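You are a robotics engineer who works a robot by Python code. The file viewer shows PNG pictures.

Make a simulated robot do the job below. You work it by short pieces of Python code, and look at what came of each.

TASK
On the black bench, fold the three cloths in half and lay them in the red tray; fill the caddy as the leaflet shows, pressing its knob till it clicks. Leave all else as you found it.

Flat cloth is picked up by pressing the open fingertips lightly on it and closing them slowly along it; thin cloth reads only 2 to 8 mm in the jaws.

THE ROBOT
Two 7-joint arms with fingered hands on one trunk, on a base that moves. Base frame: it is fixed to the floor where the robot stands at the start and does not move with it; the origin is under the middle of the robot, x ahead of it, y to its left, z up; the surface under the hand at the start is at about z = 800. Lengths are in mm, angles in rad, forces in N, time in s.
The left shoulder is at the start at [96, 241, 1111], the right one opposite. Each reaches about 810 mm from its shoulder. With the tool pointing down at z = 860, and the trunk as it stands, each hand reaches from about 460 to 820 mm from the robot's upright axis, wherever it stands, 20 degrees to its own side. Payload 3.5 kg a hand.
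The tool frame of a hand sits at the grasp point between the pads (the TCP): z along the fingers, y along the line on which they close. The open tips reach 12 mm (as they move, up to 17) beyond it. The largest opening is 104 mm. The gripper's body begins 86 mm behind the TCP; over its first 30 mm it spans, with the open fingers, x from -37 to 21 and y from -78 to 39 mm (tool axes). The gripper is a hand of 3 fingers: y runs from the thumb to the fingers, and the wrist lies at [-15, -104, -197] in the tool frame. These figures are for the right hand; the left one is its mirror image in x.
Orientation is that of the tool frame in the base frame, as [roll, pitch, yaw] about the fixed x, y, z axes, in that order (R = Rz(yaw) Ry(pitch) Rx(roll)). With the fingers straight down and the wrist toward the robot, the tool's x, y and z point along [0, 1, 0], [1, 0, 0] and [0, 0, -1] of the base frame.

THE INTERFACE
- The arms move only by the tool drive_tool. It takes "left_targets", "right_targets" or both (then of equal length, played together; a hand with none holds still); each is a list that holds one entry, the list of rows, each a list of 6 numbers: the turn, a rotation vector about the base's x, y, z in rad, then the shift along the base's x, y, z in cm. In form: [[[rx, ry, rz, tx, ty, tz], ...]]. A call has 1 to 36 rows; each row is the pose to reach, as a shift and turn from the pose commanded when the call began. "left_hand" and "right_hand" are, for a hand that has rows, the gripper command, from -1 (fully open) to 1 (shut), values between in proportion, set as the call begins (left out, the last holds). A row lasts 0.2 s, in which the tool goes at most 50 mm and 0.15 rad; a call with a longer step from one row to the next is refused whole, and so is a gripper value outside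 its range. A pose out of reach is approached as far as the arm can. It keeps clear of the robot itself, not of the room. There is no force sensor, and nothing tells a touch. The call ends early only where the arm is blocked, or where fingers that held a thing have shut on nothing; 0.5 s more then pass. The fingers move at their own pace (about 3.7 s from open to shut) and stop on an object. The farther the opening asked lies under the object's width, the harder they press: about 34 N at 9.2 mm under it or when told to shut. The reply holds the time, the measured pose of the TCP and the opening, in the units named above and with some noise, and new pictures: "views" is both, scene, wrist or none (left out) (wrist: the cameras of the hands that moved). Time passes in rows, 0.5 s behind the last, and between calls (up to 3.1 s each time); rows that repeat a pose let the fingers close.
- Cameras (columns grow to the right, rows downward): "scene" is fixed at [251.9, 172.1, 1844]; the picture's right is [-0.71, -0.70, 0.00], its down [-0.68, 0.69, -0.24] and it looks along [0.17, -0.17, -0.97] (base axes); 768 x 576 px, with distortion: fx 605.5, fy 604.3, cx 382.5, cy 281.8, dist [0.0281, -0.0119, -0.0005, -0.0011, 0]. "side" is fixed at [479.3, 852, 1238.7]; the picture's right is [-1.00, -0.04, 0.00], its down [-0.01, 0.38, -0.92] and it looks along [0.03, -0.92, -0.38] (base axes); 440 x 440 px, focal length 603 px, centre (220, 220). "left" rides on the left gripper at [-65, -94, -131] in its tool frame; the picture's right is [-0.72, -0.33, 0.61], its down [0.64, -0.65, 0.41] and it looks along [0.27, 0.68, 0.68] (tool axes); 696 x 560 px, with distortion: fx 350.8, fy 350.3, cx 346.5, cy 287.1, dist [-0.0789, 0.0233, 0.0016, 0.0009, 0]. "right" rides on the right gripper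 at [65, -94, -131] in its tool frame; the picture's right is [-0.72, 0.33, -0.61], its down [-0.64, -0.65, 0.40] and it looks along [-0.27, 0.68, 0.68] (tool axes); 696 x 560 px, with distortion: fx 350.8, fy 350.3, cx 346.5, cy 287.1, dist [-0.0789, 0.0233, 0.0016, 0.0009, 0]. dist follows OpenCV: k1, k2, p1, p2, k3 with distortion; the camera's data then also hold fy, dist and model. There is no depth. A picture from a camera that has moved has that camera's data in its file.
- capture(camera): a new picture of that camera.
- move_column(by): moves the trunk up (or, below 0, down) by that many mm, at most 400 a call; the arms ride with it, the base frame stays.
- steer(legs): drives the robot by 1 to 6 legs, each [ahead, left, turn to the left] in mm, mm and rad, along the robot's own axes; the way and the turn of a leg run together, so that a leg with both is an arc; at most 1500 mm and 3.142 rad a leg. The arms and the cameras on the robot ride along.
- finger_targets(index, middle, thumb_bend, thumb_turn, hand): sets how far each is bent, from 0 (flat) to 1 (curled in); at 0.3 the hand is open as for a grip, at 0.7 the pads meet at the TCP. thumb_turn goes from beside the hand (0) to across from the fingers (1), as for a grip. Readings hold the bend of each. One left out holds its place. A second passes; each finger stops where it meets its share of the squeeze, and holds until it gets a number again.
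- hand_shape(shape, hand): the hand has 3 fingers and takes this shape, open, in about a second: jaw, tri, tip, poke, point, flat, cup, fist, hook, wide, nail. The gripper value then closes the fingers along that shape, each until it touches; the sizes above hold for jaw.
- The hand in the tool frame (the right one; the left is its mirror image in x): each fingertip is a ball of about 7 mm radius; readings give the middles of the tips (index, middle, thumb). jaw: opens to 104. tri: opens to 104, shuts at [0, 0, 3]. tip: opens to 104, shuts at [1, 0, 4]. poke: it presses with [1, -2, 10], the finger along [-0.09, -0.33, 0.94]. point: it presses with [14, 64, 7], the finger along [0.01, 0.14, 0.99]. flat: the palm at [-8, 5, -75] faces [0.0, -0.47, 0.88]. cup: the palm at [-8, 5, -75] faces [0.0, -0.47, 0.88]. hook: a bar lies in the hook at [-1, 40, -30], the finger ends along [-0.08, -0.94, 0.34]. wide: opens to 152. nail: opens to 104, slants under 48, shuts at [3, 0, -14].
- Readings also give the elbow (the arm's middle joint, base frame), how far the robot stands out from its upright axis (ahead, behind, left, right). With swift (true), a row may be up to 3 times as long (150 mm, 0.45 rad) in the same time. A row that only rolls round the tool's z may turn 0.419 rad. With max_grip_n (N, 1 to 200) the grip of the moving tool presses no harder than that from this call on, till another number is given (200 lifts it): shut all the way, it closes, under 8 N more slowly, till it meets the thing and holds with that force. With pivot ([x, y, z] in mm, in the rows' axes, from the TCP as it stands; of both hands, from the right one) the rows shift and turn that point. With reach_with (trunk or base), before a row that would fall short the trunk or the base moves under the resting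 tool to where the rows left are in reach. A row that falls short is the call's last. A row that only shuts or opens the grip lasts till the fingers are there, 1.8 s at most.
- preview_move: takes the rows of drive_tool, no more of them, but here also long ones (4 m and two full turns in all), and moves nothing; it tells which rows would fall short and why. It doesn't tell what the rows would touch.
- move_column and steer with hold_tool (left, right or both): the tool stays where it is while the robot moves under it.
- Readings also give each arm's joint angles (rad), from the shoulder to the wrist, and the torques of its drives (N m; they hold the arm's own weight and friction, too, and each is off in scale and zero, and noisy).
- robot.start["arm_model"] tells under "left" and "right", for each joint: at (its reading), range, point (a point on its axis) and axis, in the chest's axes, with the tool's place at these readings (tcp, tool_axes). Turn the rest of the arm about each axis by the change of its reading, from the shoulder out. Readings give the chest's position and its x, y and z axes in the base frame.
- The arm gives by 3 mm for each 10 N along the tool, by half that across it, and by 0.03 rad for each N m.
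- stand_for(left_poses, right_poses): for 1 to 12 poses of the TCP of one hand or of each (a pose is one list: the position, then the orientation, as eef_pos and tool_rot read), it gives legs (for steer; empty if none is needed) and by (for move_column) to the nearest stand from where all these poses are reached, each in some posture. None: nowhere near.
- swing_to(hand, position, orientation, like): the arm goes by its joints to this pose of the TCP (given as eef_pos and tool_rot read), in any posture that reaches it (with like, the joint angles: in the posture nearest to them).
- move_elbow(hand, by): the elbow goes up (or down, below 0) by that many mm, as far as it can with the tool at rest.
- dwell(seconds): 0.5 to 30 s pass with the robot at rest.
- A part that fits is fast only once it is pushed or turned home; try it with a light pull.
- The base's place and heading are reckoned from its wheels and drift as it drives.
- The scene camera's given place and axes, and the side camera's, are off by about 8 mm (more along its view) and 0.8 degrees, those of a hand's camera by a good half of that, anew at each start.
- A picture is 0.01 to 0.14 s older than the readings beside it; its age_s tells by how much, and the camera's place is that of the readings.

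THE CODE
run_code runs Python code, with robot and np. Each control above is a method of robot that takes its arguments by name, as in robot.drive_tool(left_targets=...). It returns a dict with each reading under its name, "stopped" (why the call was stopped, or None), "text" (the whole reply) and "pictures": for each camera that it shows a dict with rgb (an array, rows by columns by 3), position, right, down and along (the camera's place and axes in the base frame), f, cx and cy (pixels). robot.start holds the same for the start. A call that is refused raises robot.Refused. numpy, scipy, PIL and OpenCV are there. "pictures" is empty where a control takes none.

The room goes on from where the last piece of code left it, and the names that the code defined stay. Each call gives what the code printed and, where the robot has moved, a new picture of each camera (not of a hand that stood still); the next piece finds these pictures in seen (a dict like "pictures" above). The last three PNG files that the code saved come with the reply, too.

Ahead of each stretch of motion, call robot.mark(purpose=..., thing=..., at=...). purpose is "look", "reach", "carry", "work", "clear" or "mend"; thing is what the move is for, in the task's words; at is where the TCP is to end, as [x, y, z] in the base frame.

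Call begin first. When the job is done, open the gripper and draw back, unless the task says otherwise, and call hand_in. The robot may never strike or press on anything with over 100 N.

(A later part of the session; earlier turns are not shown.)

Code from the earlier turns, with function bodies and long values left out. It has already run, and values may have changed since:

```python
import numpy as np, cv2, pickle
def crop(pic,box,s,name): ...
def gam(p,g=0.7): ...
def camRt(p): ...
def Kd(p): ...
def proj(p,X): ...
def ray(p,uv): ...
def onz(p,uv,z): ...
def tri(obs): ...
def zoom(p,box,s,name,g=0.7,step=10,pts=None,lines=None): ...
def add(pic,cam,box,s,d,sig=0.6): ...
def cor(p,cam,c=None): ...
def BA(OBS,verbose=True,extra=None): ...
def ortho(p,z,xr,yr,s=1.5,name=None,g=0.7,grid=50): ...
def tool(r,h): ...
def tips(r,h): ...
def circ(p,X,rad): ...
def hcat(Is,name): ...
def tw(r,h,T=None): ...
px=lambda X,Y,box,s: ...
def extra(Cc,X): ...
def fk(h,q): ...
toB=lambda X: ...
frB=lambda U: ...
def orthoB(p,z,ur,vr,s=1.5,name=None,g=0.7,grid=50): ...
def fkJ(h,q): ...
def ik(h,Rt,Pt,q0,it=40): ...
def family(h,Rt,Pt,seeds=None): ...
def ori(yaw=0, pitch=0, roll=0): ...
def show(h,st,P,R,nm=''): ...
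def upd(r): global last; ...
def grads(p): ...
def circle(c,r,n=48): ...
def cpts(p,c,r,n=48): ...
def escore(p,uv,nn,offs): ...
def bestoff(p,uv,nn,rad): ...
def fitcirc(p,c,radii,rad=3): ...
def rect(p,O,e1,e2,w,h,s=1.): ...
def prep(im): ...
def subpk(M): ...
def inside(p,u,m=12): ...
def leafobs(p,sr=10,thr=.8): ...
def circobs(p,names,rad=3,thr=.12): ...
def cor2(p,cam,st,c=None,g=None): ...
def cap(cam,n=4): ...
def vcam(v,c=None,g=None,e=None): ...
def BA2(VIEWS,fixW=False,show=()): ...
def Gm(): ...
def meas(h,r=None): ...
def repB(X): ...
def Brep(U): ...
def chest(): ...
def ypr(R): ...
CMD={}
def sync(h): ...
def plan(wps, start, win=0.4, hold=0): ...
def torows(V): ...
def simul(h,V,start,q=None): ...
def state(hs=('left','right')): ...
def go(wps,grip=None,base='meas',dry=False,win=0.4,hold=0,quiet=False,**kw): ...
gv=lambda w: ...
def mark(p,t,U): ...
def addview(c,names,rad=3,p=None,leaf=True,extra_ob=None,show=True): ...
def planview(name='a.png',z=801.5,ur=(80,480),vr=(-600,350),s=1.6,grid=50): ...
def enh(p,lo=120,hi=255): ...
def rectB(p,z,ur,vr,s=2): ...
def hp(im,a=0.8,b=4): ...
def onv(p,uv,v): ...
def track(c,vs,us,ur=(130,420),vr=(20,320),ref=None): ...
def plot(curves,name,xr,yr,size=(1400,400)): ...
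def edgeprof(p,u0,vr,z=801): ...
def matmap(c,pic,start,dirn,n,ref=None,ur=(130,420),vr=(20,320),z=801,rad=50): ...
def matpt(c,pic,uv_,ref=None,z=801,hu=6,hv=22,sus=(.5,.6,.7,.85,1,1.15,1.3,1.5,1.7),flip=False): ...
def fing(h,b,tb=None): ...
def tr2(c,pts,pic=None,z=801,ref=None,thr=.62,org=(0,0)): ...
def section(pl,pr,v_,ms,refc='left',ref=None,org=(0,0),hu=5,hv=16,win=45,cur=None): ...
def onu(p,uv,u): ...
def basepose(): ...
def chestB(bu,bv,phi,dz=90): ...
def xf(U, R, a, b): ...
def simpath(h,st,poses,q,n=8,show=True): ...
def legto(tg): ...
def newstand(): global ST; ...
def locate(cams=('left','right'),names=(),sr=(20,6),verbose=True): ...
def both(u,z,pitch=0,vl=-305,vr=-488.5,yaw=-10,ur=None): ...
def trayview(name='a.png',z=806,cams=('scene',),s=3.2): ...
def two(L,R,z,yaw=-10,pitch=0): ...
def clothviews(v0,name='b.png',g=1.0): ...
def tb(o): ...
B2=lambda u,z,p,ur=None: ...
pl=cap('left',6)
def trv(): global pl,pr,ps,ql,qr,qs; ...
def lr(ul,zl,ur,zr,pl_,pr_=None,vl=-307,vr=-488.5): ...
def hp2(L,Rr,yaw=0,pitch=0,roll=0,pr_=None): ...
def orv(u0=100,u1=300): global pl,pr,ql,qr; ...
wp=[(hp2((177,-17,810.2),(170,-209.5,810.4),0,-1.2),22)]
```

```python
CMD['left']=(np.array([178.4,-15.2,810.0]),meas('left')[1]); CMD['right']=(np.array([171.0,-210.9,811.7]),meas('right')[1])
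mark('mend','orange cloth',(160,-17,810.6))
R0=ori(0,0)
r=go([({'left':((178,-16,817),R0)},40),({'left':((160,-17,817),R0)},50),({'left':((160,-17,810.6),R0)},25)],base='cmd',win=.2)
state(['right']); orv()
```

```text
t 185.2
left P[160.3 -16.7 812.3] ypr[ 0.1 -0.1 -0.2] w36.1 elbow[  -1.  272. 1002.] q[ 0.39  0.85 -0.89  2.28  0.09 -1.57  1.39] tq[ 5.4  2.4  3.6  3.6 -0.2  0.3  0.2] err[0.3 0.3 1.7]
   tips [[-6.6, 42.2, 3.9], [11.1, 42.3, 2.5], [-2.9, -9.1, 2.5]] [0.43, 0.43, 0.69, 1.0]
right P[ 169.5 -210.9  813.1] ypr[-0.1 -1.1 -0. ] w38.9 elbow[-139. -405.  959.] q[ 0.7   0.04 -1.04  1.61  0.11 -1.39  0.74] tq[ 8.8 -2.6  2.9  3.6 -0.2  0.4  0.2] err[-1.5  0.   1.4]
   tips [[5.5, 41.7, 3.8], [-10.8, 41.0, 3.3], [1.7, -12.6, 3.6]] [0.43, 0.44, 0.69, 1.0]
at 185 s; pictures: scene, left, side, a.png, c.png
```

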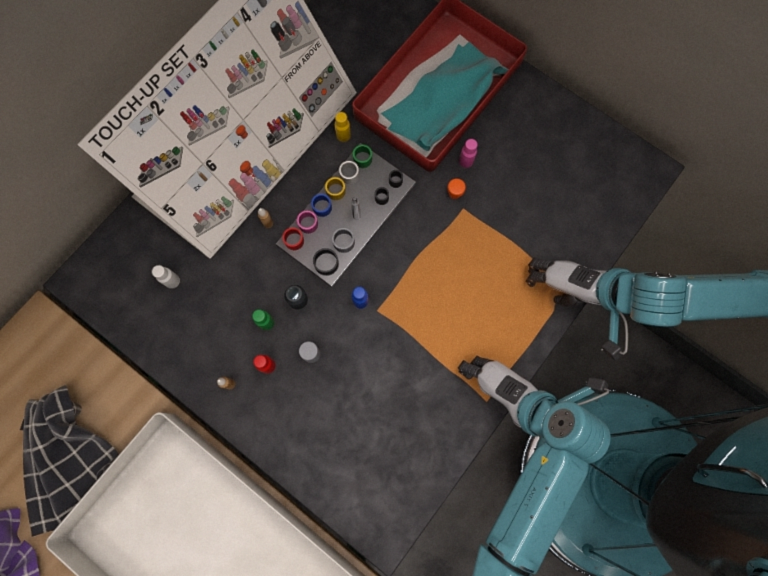

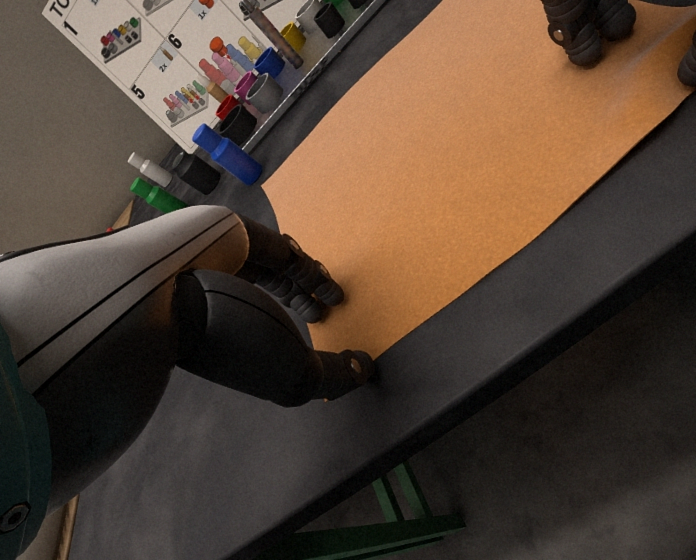

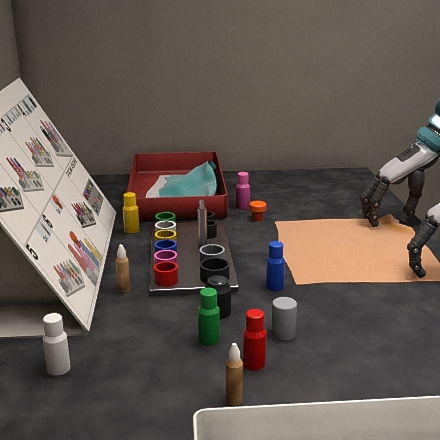

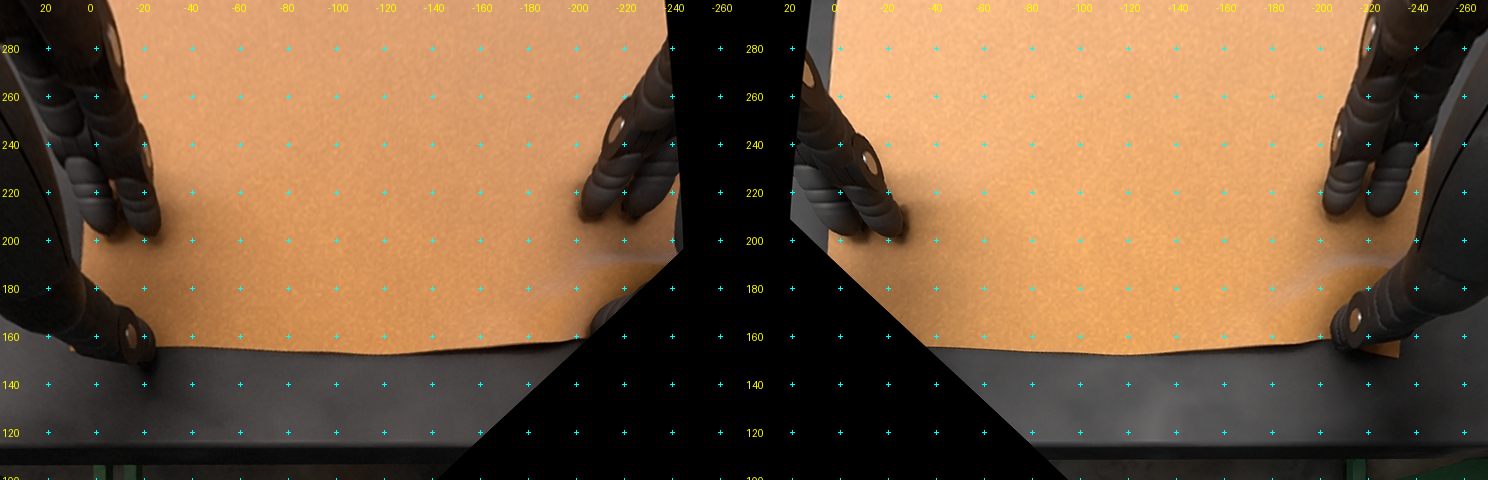

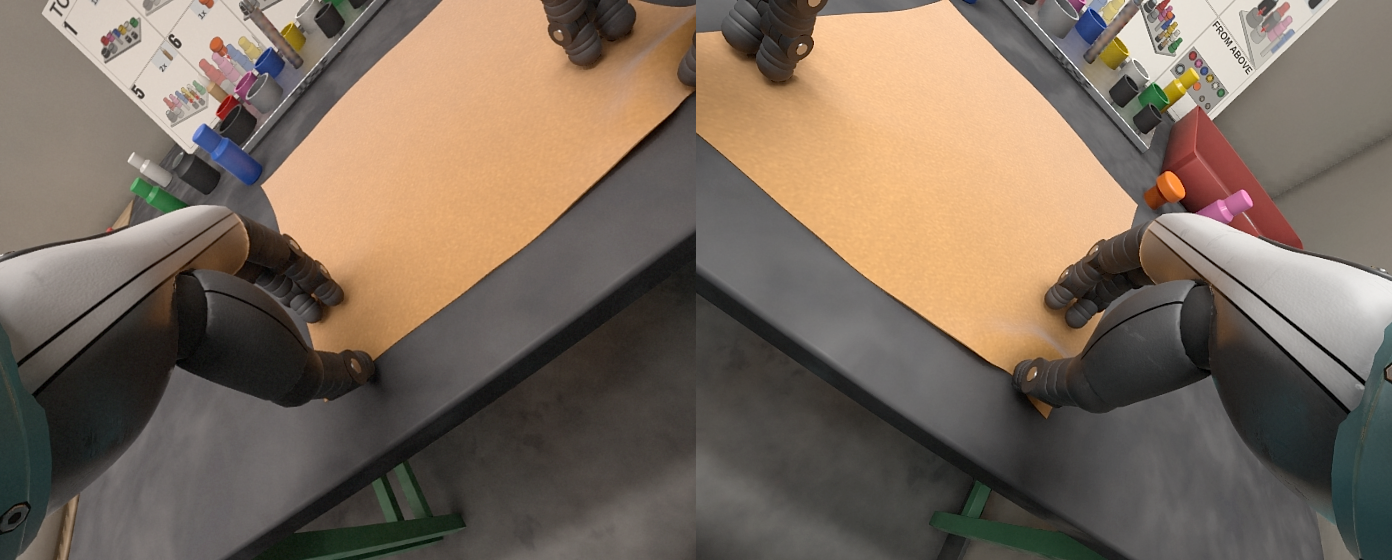

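```python
mark('reach','orange cloth',(160,-17,812))
fing('right',.72); fing('left',.72); state(); orv()
```

```text
left P[160.6 -16.2 811.6] ypr[-0.1 -0.2 -0.2] w0.0 elbow[  -1.  272. 1002.] q[ 0.39  0.86 -0.89  2.27  0.09 -1.57  1.39] tq[ 5.5  3.2  4.3  4.4 -0.1  0.3  0.1] err[0.6 0.8 1. ]
   tips [[-6.2, 6.0, 3.4], [10.8, 3.3, 0.0], [-2.7, -5.7, 2.8]] [0.71, 0.72, 0.73, 1.0]
right P[ 170.3 -210.9  812.2] ypr[-0.1 -1.1 -0. ] w0.1 elbow[-139. -405.  958.] q[ 0.7   0.04 -1.04  1.61  0.11 -1.39  0.74] tq[ 9.1 -3.   2.9  4.7 -0.2  0.2  0.2] err[-0.7 -0.   0.5]
   tips [[6.1, 8.3, 2.5], [-11.0, 2.9, -0.3], [2.6, -6.3, 2.9]] [0.7, 0.72, 0.68, 1.0]
at 188 s; pictures: scene, right, left, side, a.png, c.png
```

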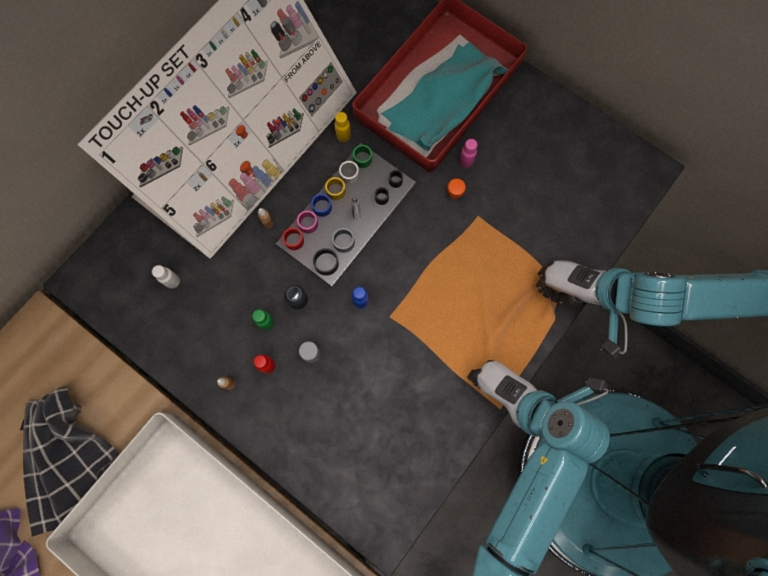

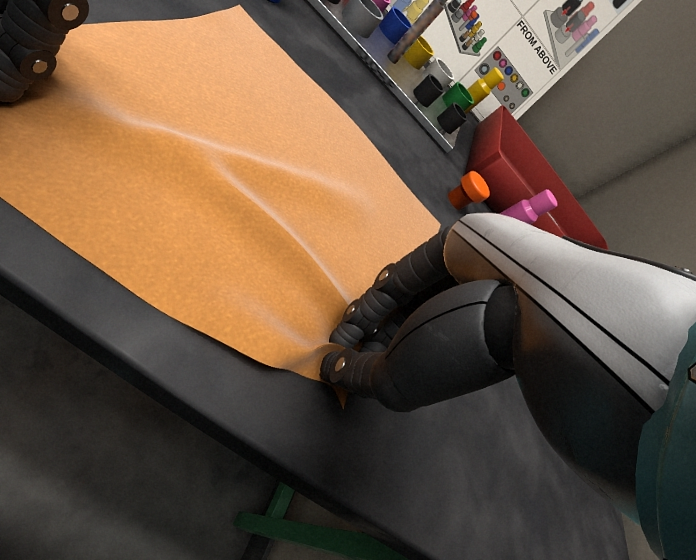

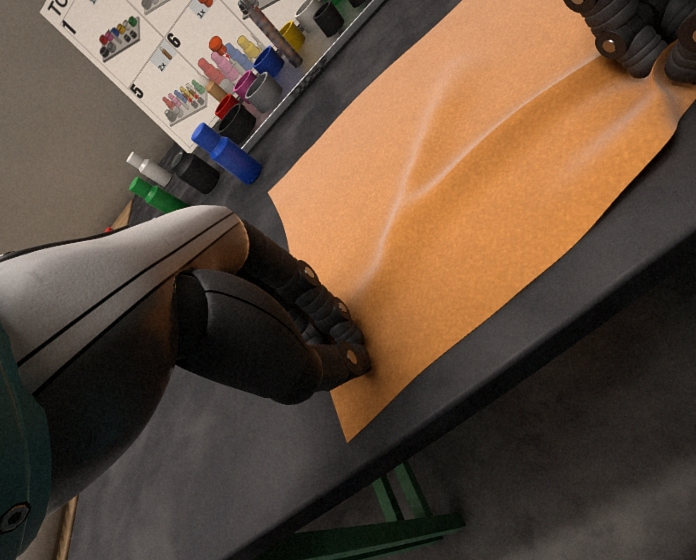

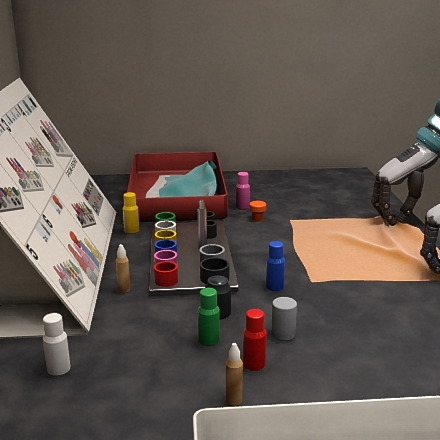

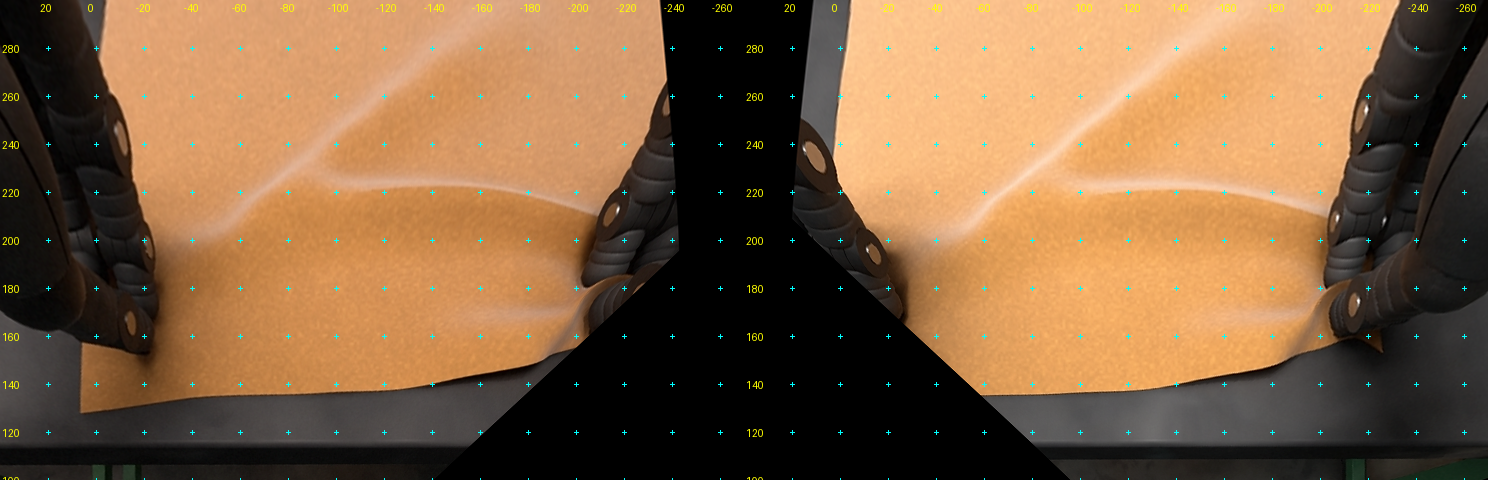

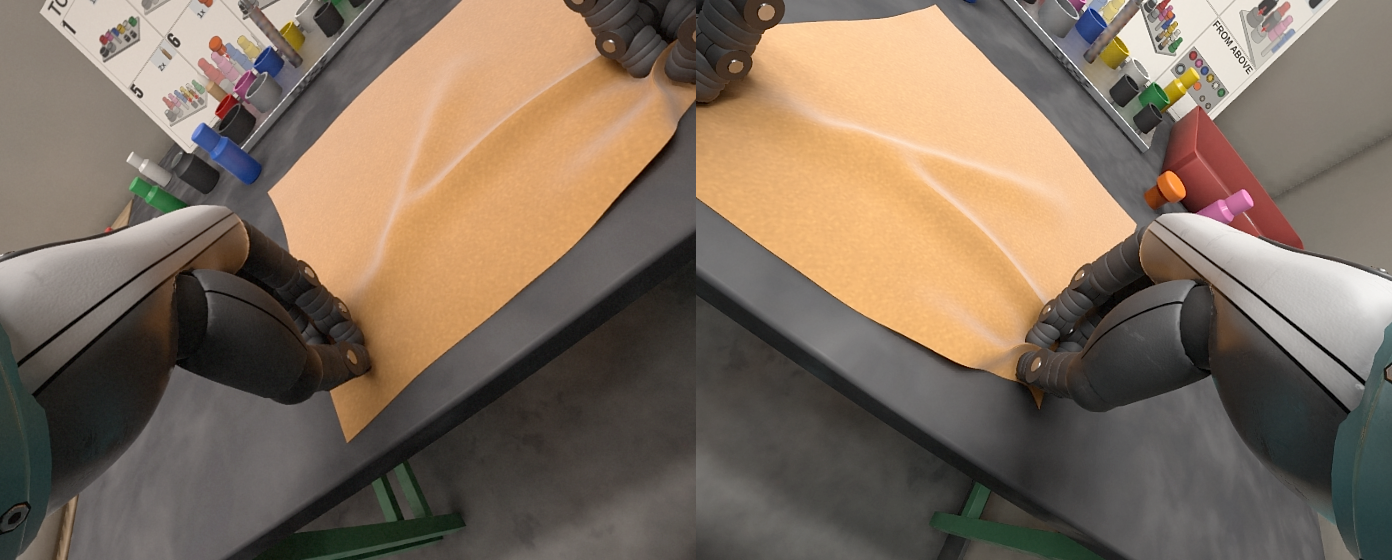

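```python
mark('mend','orange cloth',(136.5,-17,811))
r=go([({'left':((158,-17,818),R0)},40)],base='cmd',win=.2,quiet=True)
fing('left',.425,.685)
R1=ori(0,1.3)
r=go([({'left':((137,-17,818),R1)},50),({'left':((137,-17,809.1),R1)},25)],base='cmd',win=.2)
orv(90,290)
```

```text
t 191.0
left P[136.7 -17.1 812.3] ypr[-0.1  0.8  0.1] w38.9 elbow[-13. 275. 997.] q[ 0.34  0.85 -0.92  2.34  0.01 -1.61  1.43] tq[ 4.3  3.2  3.6  2.4 -0.5  0.1  0.1] err[-0.3 -0.1  3.2]
   tips [[-6.2, 44.0, 3.8], [11.3, 43.1, 4.1], [-2.0, -9.7, 2.6]] [0.42, 0.42, 0.68, 1.0]
at 191 s; pictures: scene, left, side, a.png, c.png
```

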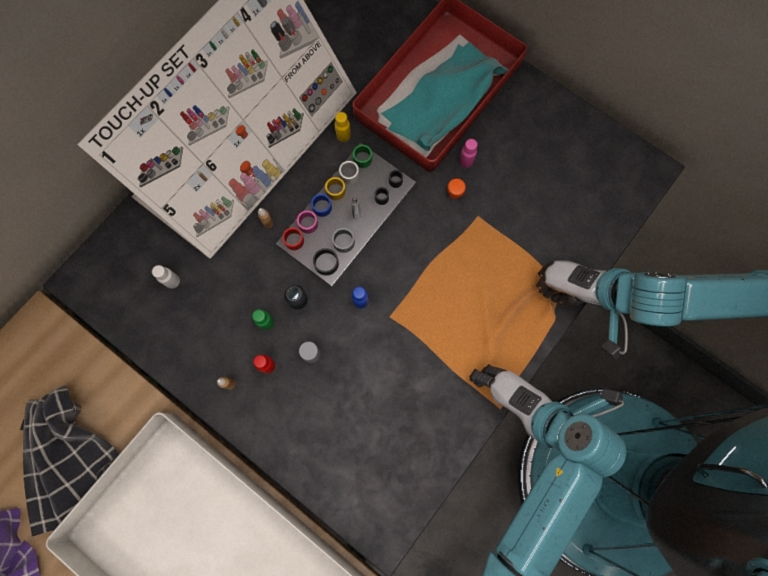

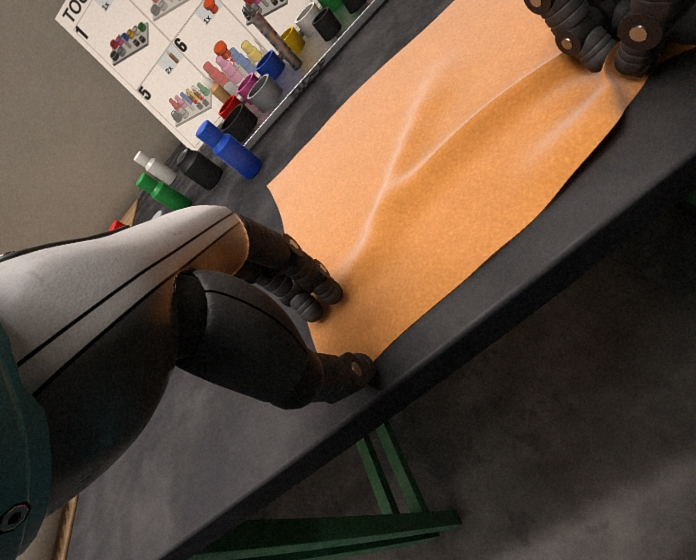

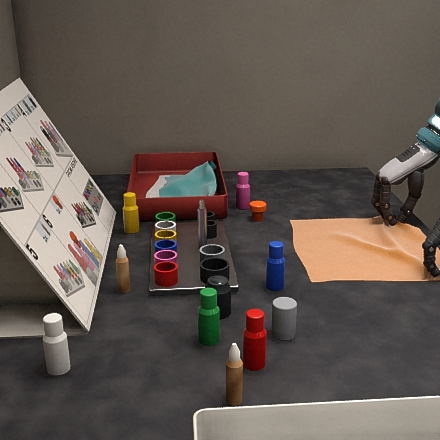

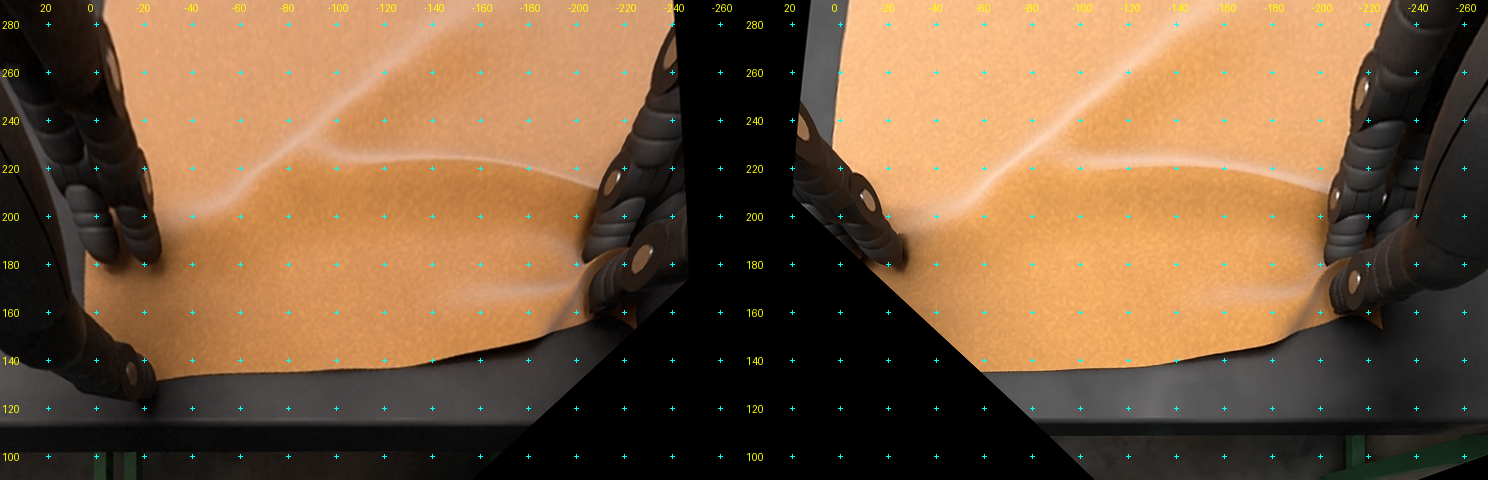

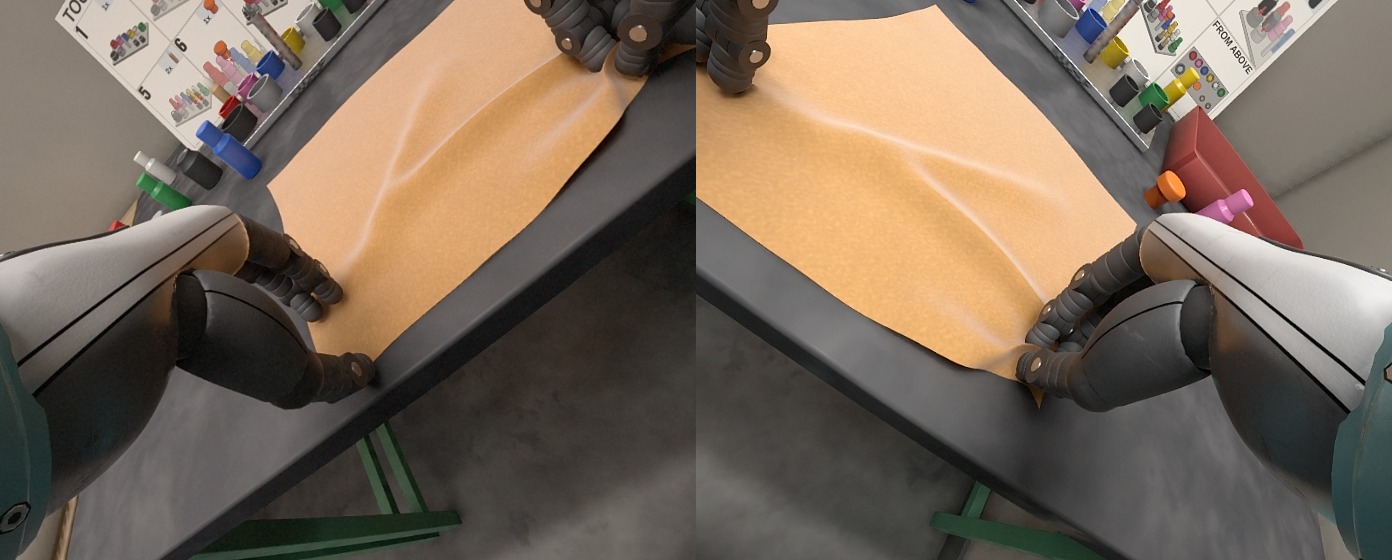

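```python
r=upd(robot.finger_targets(index=.58,middle=.58,hand='left')); state(['left']); orv(90,290)
```

```text
left P[139.2 -16.4 812. ] ypr[ 0.1  1.3 -0. ] w20.7 elbow[-12. 275. 997.] q[ 0.34  0.85 -0.92  2.34 -0.   -1.61  1.43] tq[2.7 2.4 2.1 3.6 0.4 0.  0.1] err[2.2 0.6 2.9]
   tips [[-5.9, 23.5, 3.3], [10.6, 25.8, 3.2], [-0.9, -11.5, 2.0]] [0.57, 0.55, 0.63, 1.0]
at 192 s; pictures: scene, left, side, a.png, c.png
```

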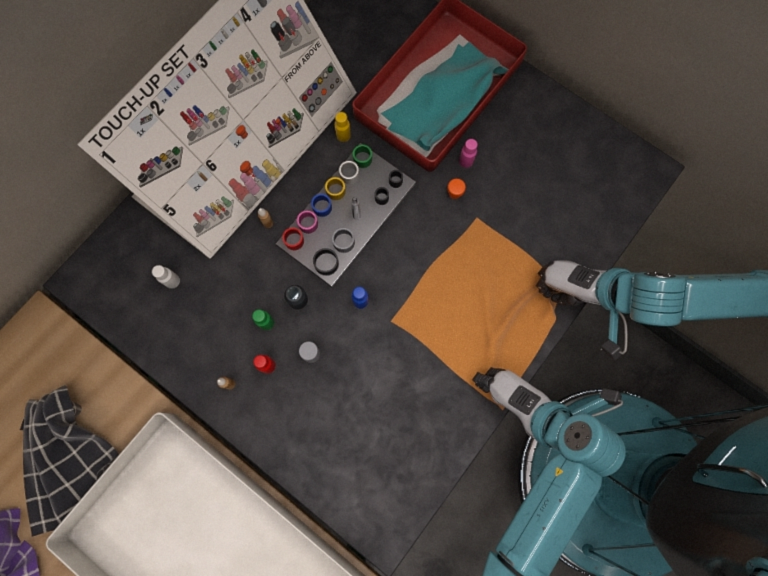

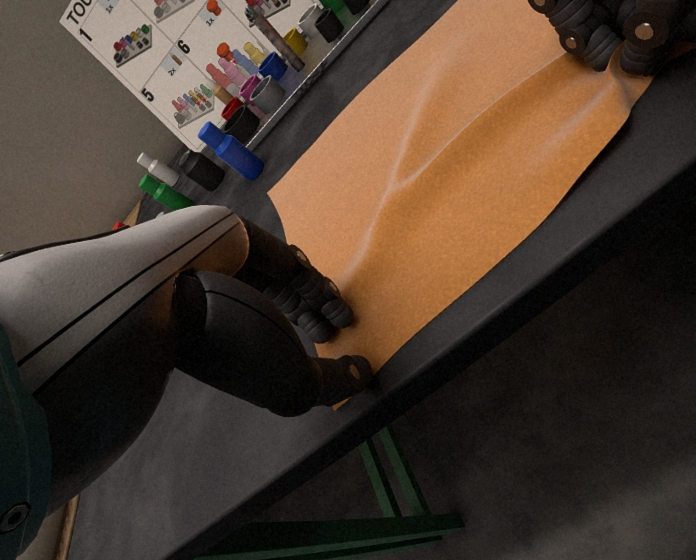

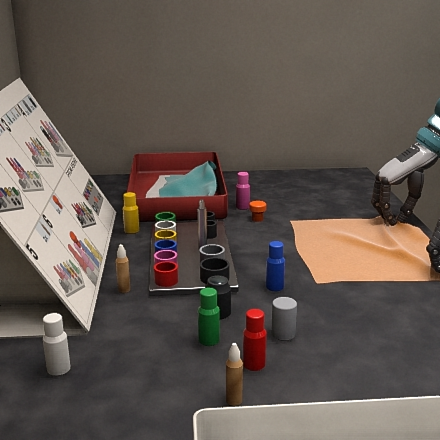

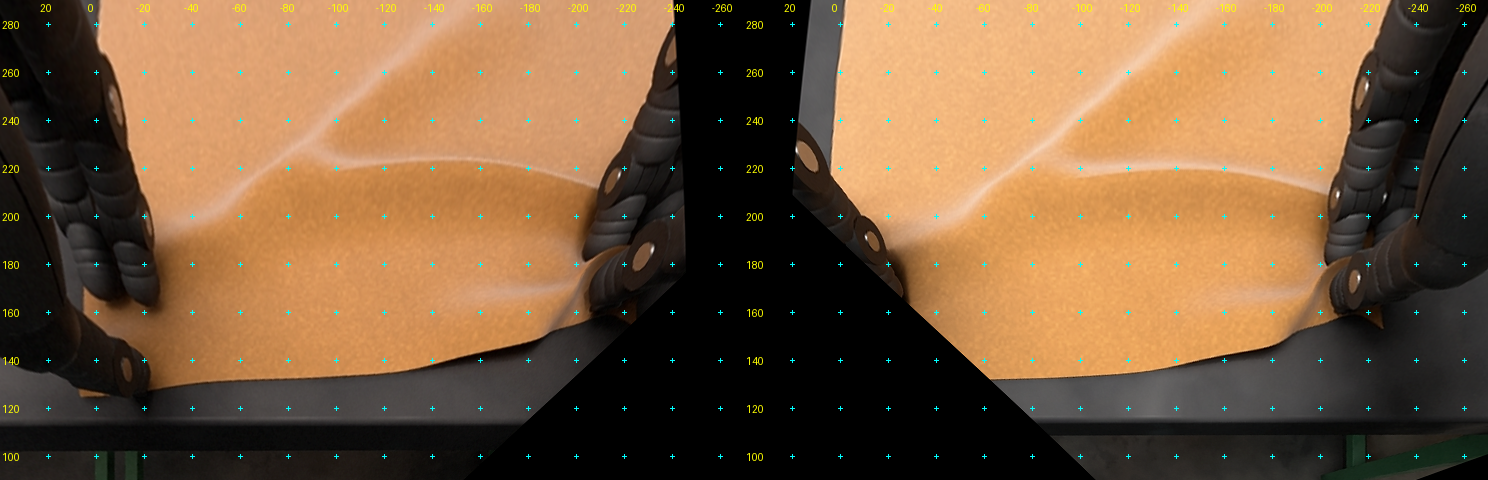

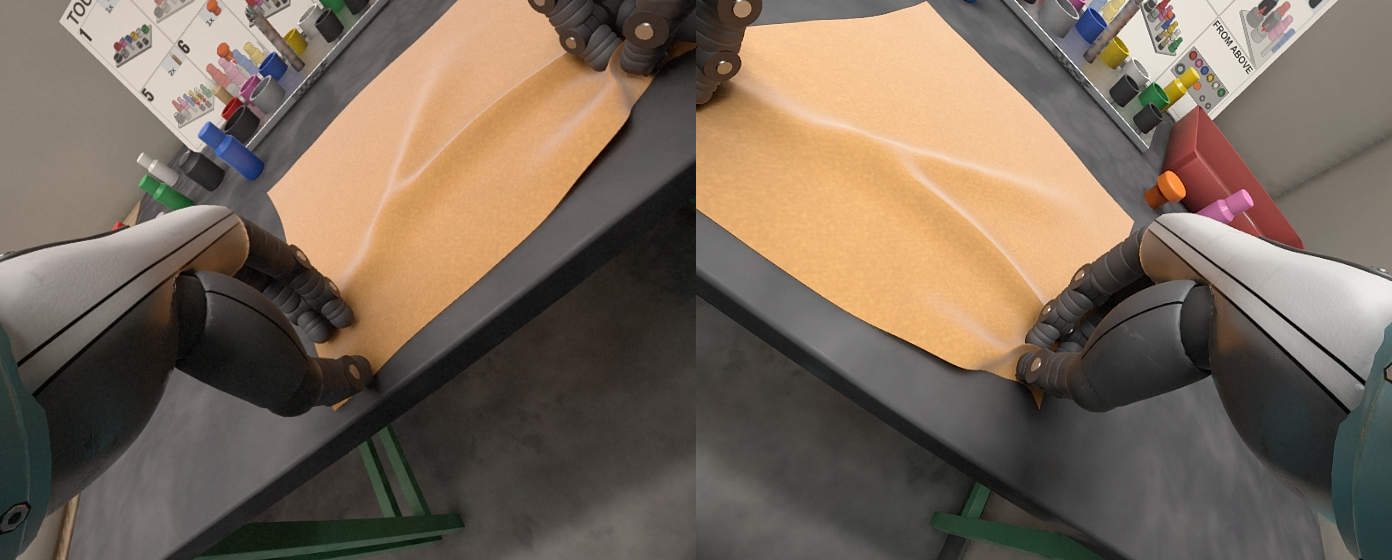

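```python
r=upd(robot.finger_targets(index=.37,middle=.37,hand='left'))
r=go([({'left':((137,-17,809.4),ori(0,0.3))},25)],base='cmd',win=.2)
r=upd(robot.finger_targets(index=.55,middle=.55,hand='left')); state(['left']); orv(90,290)
```

```text
t 194.6
left P[137.6 -16.8 811.6] ypr[ 0.1  0.7 -0.2] w42.1 elbow[-12. 274. 997.] q[ 0.34  0.85 -0.91  2.34  0.01 -1.61  1.42] tq[ 4.1  2.8  3.   3.  -0.1  0.1  0.2] err[0.6 0.2 2.2]
   tips [[-5.4, 49.9, 4.0], [11.1, 49.9, 4.0], [-2.7, -7.0, 1.3]] [0.37, 0.37, 0.67, 1.0]
left P[139.2 -17.1 812.5] ypr[0.2 0.8 0. ] w24.8 elbow[-11. 274. 997.] q[ 0.34  0.85 -0.91  2.34  0.02 -1.61  1.42] tq[2.3 2.9 1.7 3.2 0.5 0.1 0.1] err[ 2.2 -0.1  3.1]
   tips [[-6.2, 29.0, 5.2], [11.3, 27.8, 4.4], [-2.0, -10.2, 2.5]] [0.52, 0.55, 0.67, 1.0]
at 196 s; pictures: scene, left, side, a.png, c.png
```

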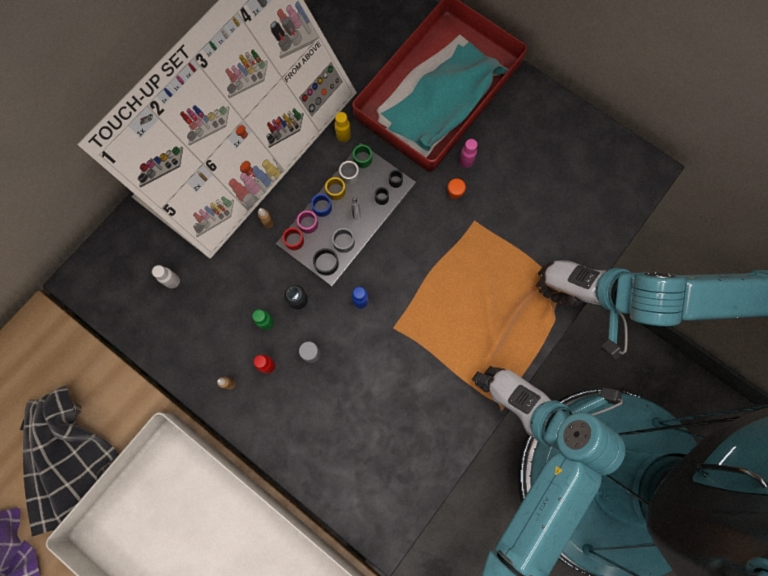

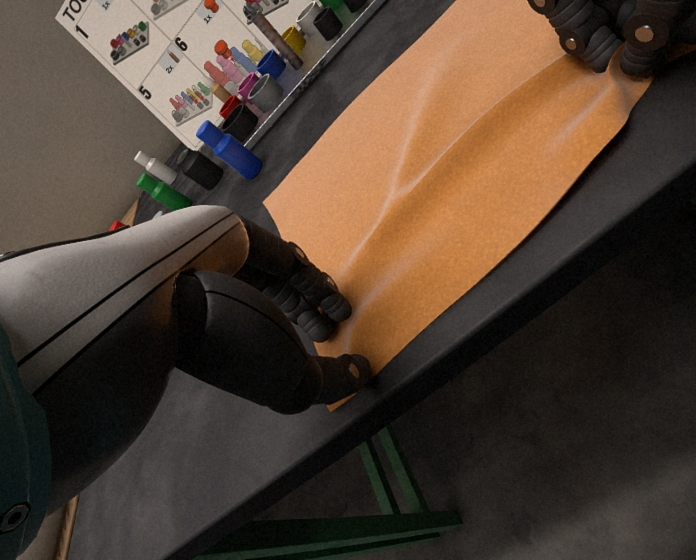

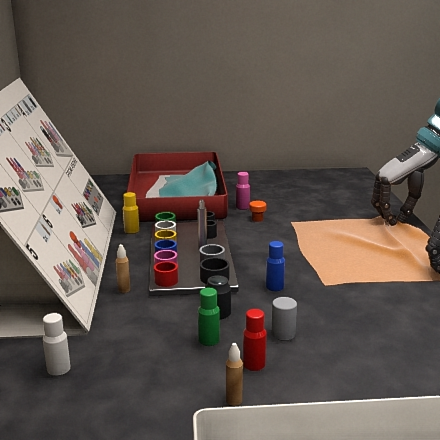

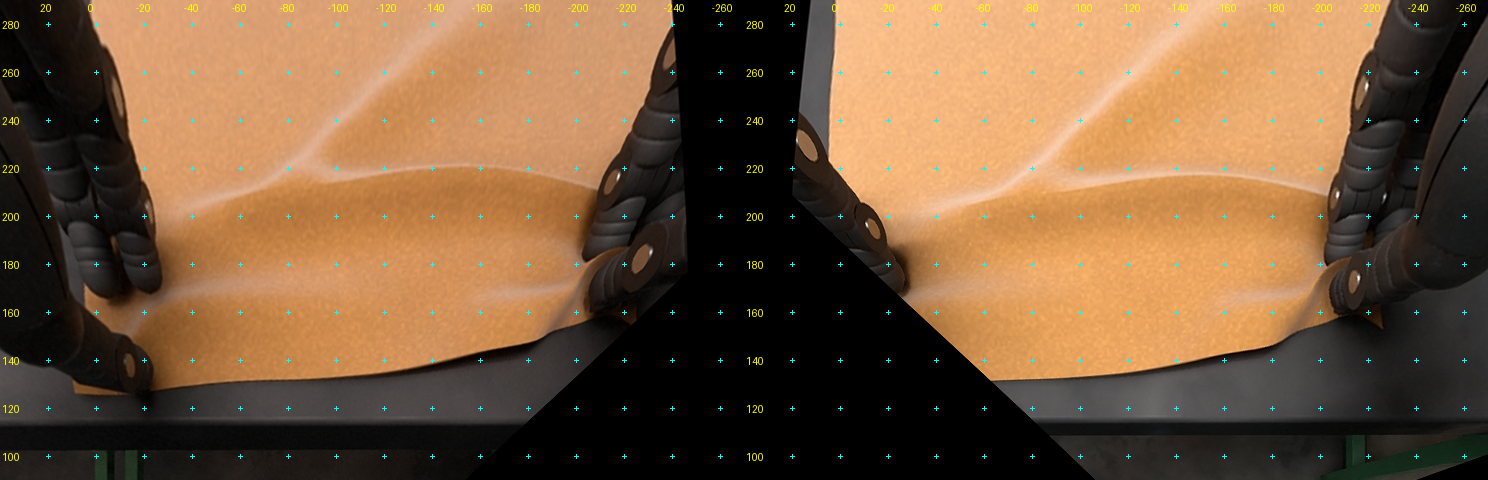

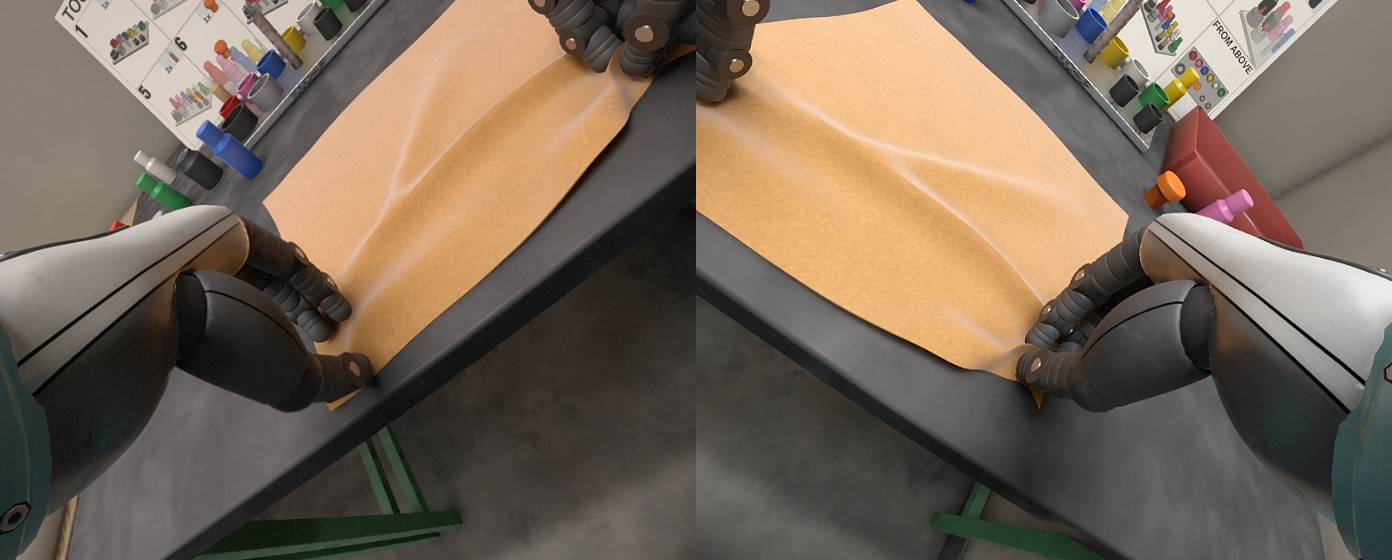

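```python
fing('left',.72); state(['left']); orv(90,290)
zoom(pl,(260,260,440,440),5,'b.png',g=.5,step=20);
```

```text
left P[139.5 -16.9 812.2] ypr[0.2 0.8 0. ] w0.8 elbow[-12. 275. 997.] q[ 0.34  0.85 -0.91  2.33  0.01 -1.61  1.43] tq[ 2.7  2.6  1.6  3.5  0.8 -0.  -0.1] err[2.5 0.1 2.8]
   tips [[-7.6, 10.1, 4.5], [11.2, 4.3, 1.6], [-3.9, -6.0, 3.7]] [0.68, 0.72, 0.72, 1.0]
at 197 s; pictures: scene, left, side, a.png, c.png, b.png
```

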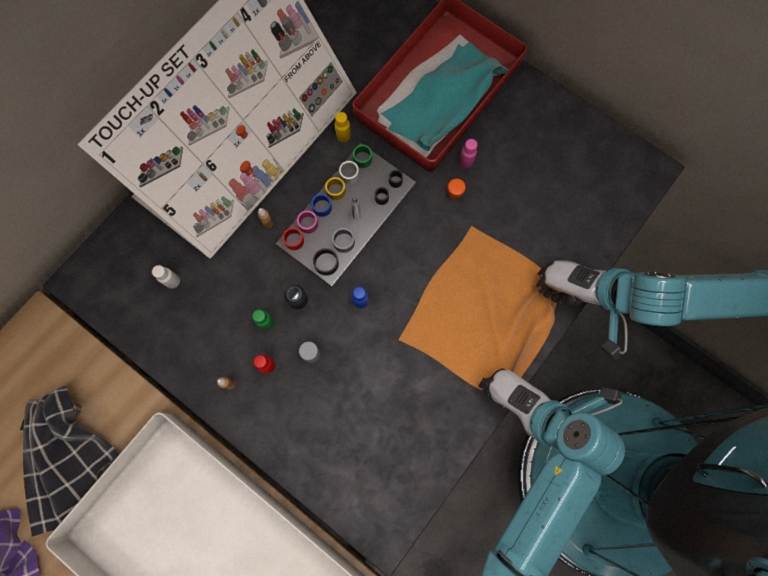

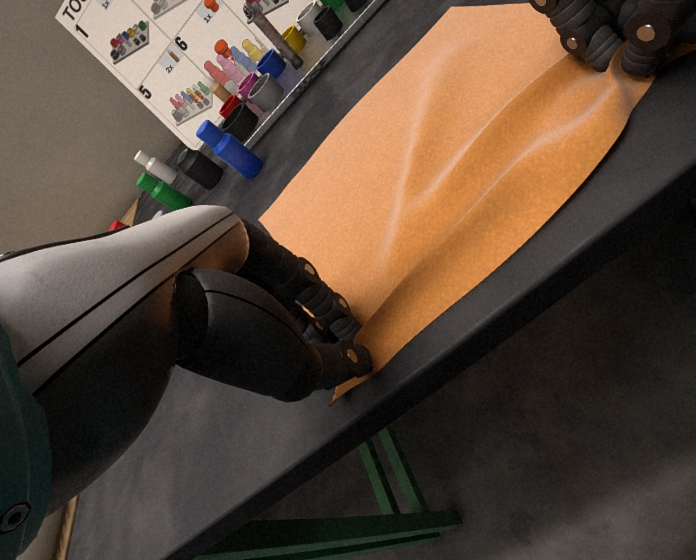

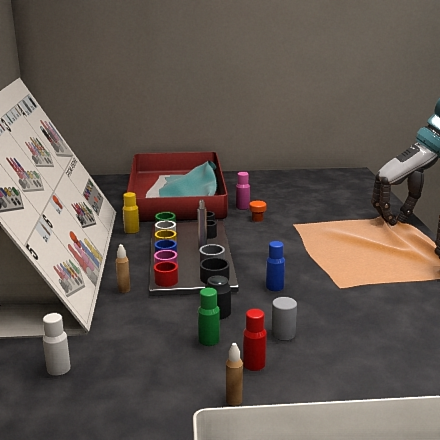

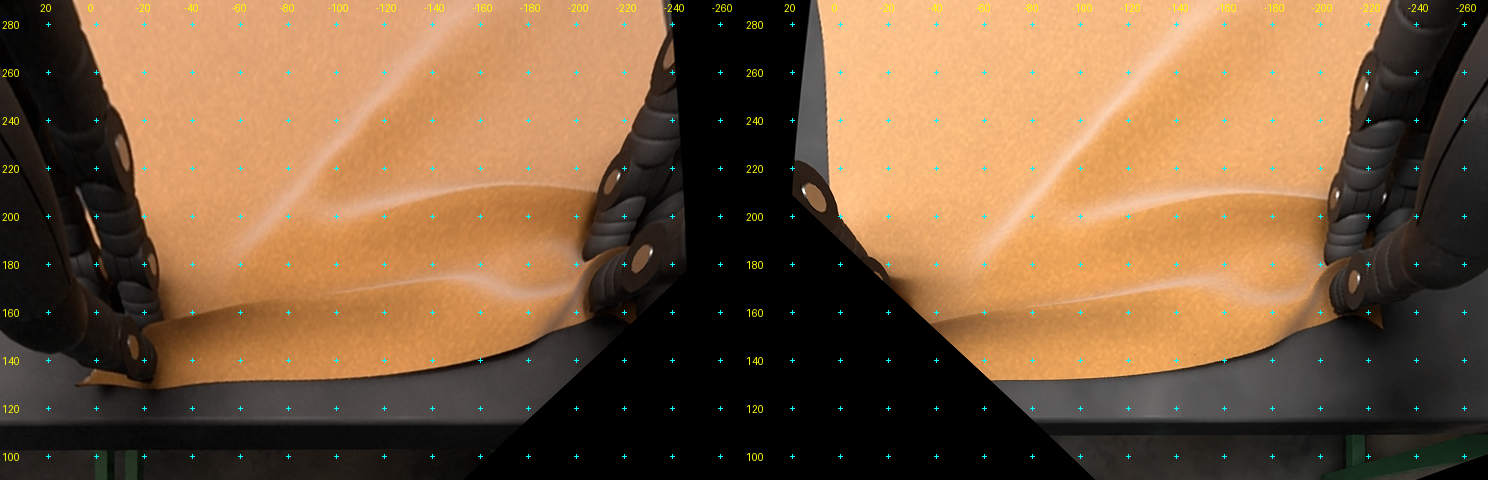

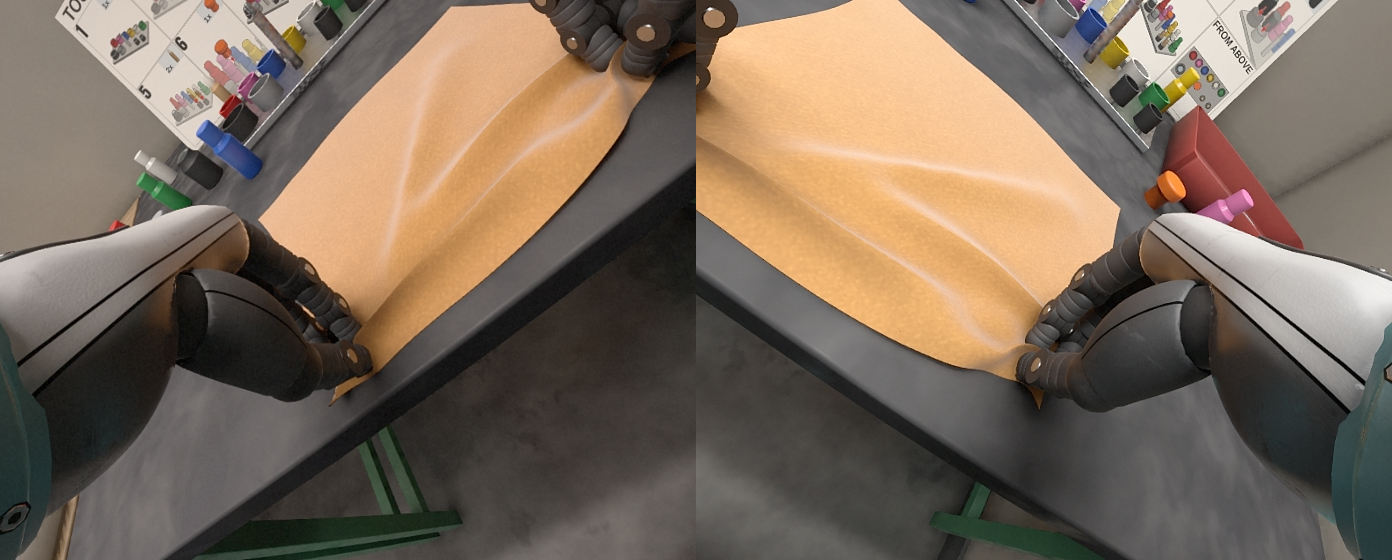

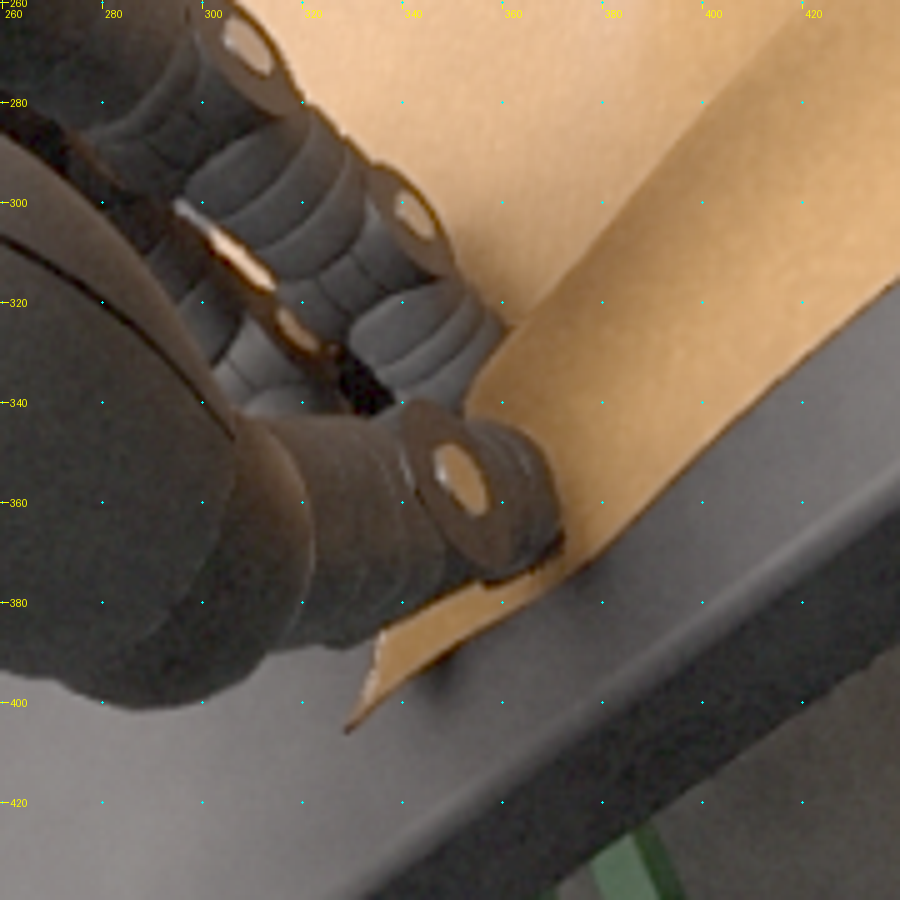

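```python
mark('carry','orange cloth',(205,-19,900))
r=go([(hp2((143,-18,826),(172,-210,828),0,0),35),(hp2((205,-20,900),(208,-211,900),0,3),90)],base='cmd')
orv(90,290)
```

```text
t 199.6
left P[205.8 -19.1 900.2] ypr[0.2 2.7 0. ] w0.0 elbow[  35.  261. 1023.] q[ 0.58  0.86 -0.75  2.34  0.29 -1.73  1.28] tq[ 8.8  3.8  6.   3.1 -0.5  0.3  0.1] err[0.8 0.9 0.2]
   tips [[-5.8, 6.5, 3.0], [11.1, 3.6, 0.3], [-2.6, -6.9, 3.4]] [0.7, 0.72, 0.71, 1.0]
right P[ 206.9 -210.7  900.1] ypr[-0.   2.8  0.2] w0.1 elbow[ -99. -401.  990.] q[ 0.85 -0.02 -0.97  1.65  0.16 -1.51  0.7 ] tq[11.2 -3.5  3.4  4.1 -0.2  0.2  0.1] err[-1.1  0.3  0.1]
   tips [[5.7, 6.6, 3.0], [-11.0, 2.9, -0.3], [3.3, -7.8, 3.1]] [0.7, 0.72, 0.68, 1.0]
at 200 s; pictures: scene, right, left, side, a.png, c.png
```

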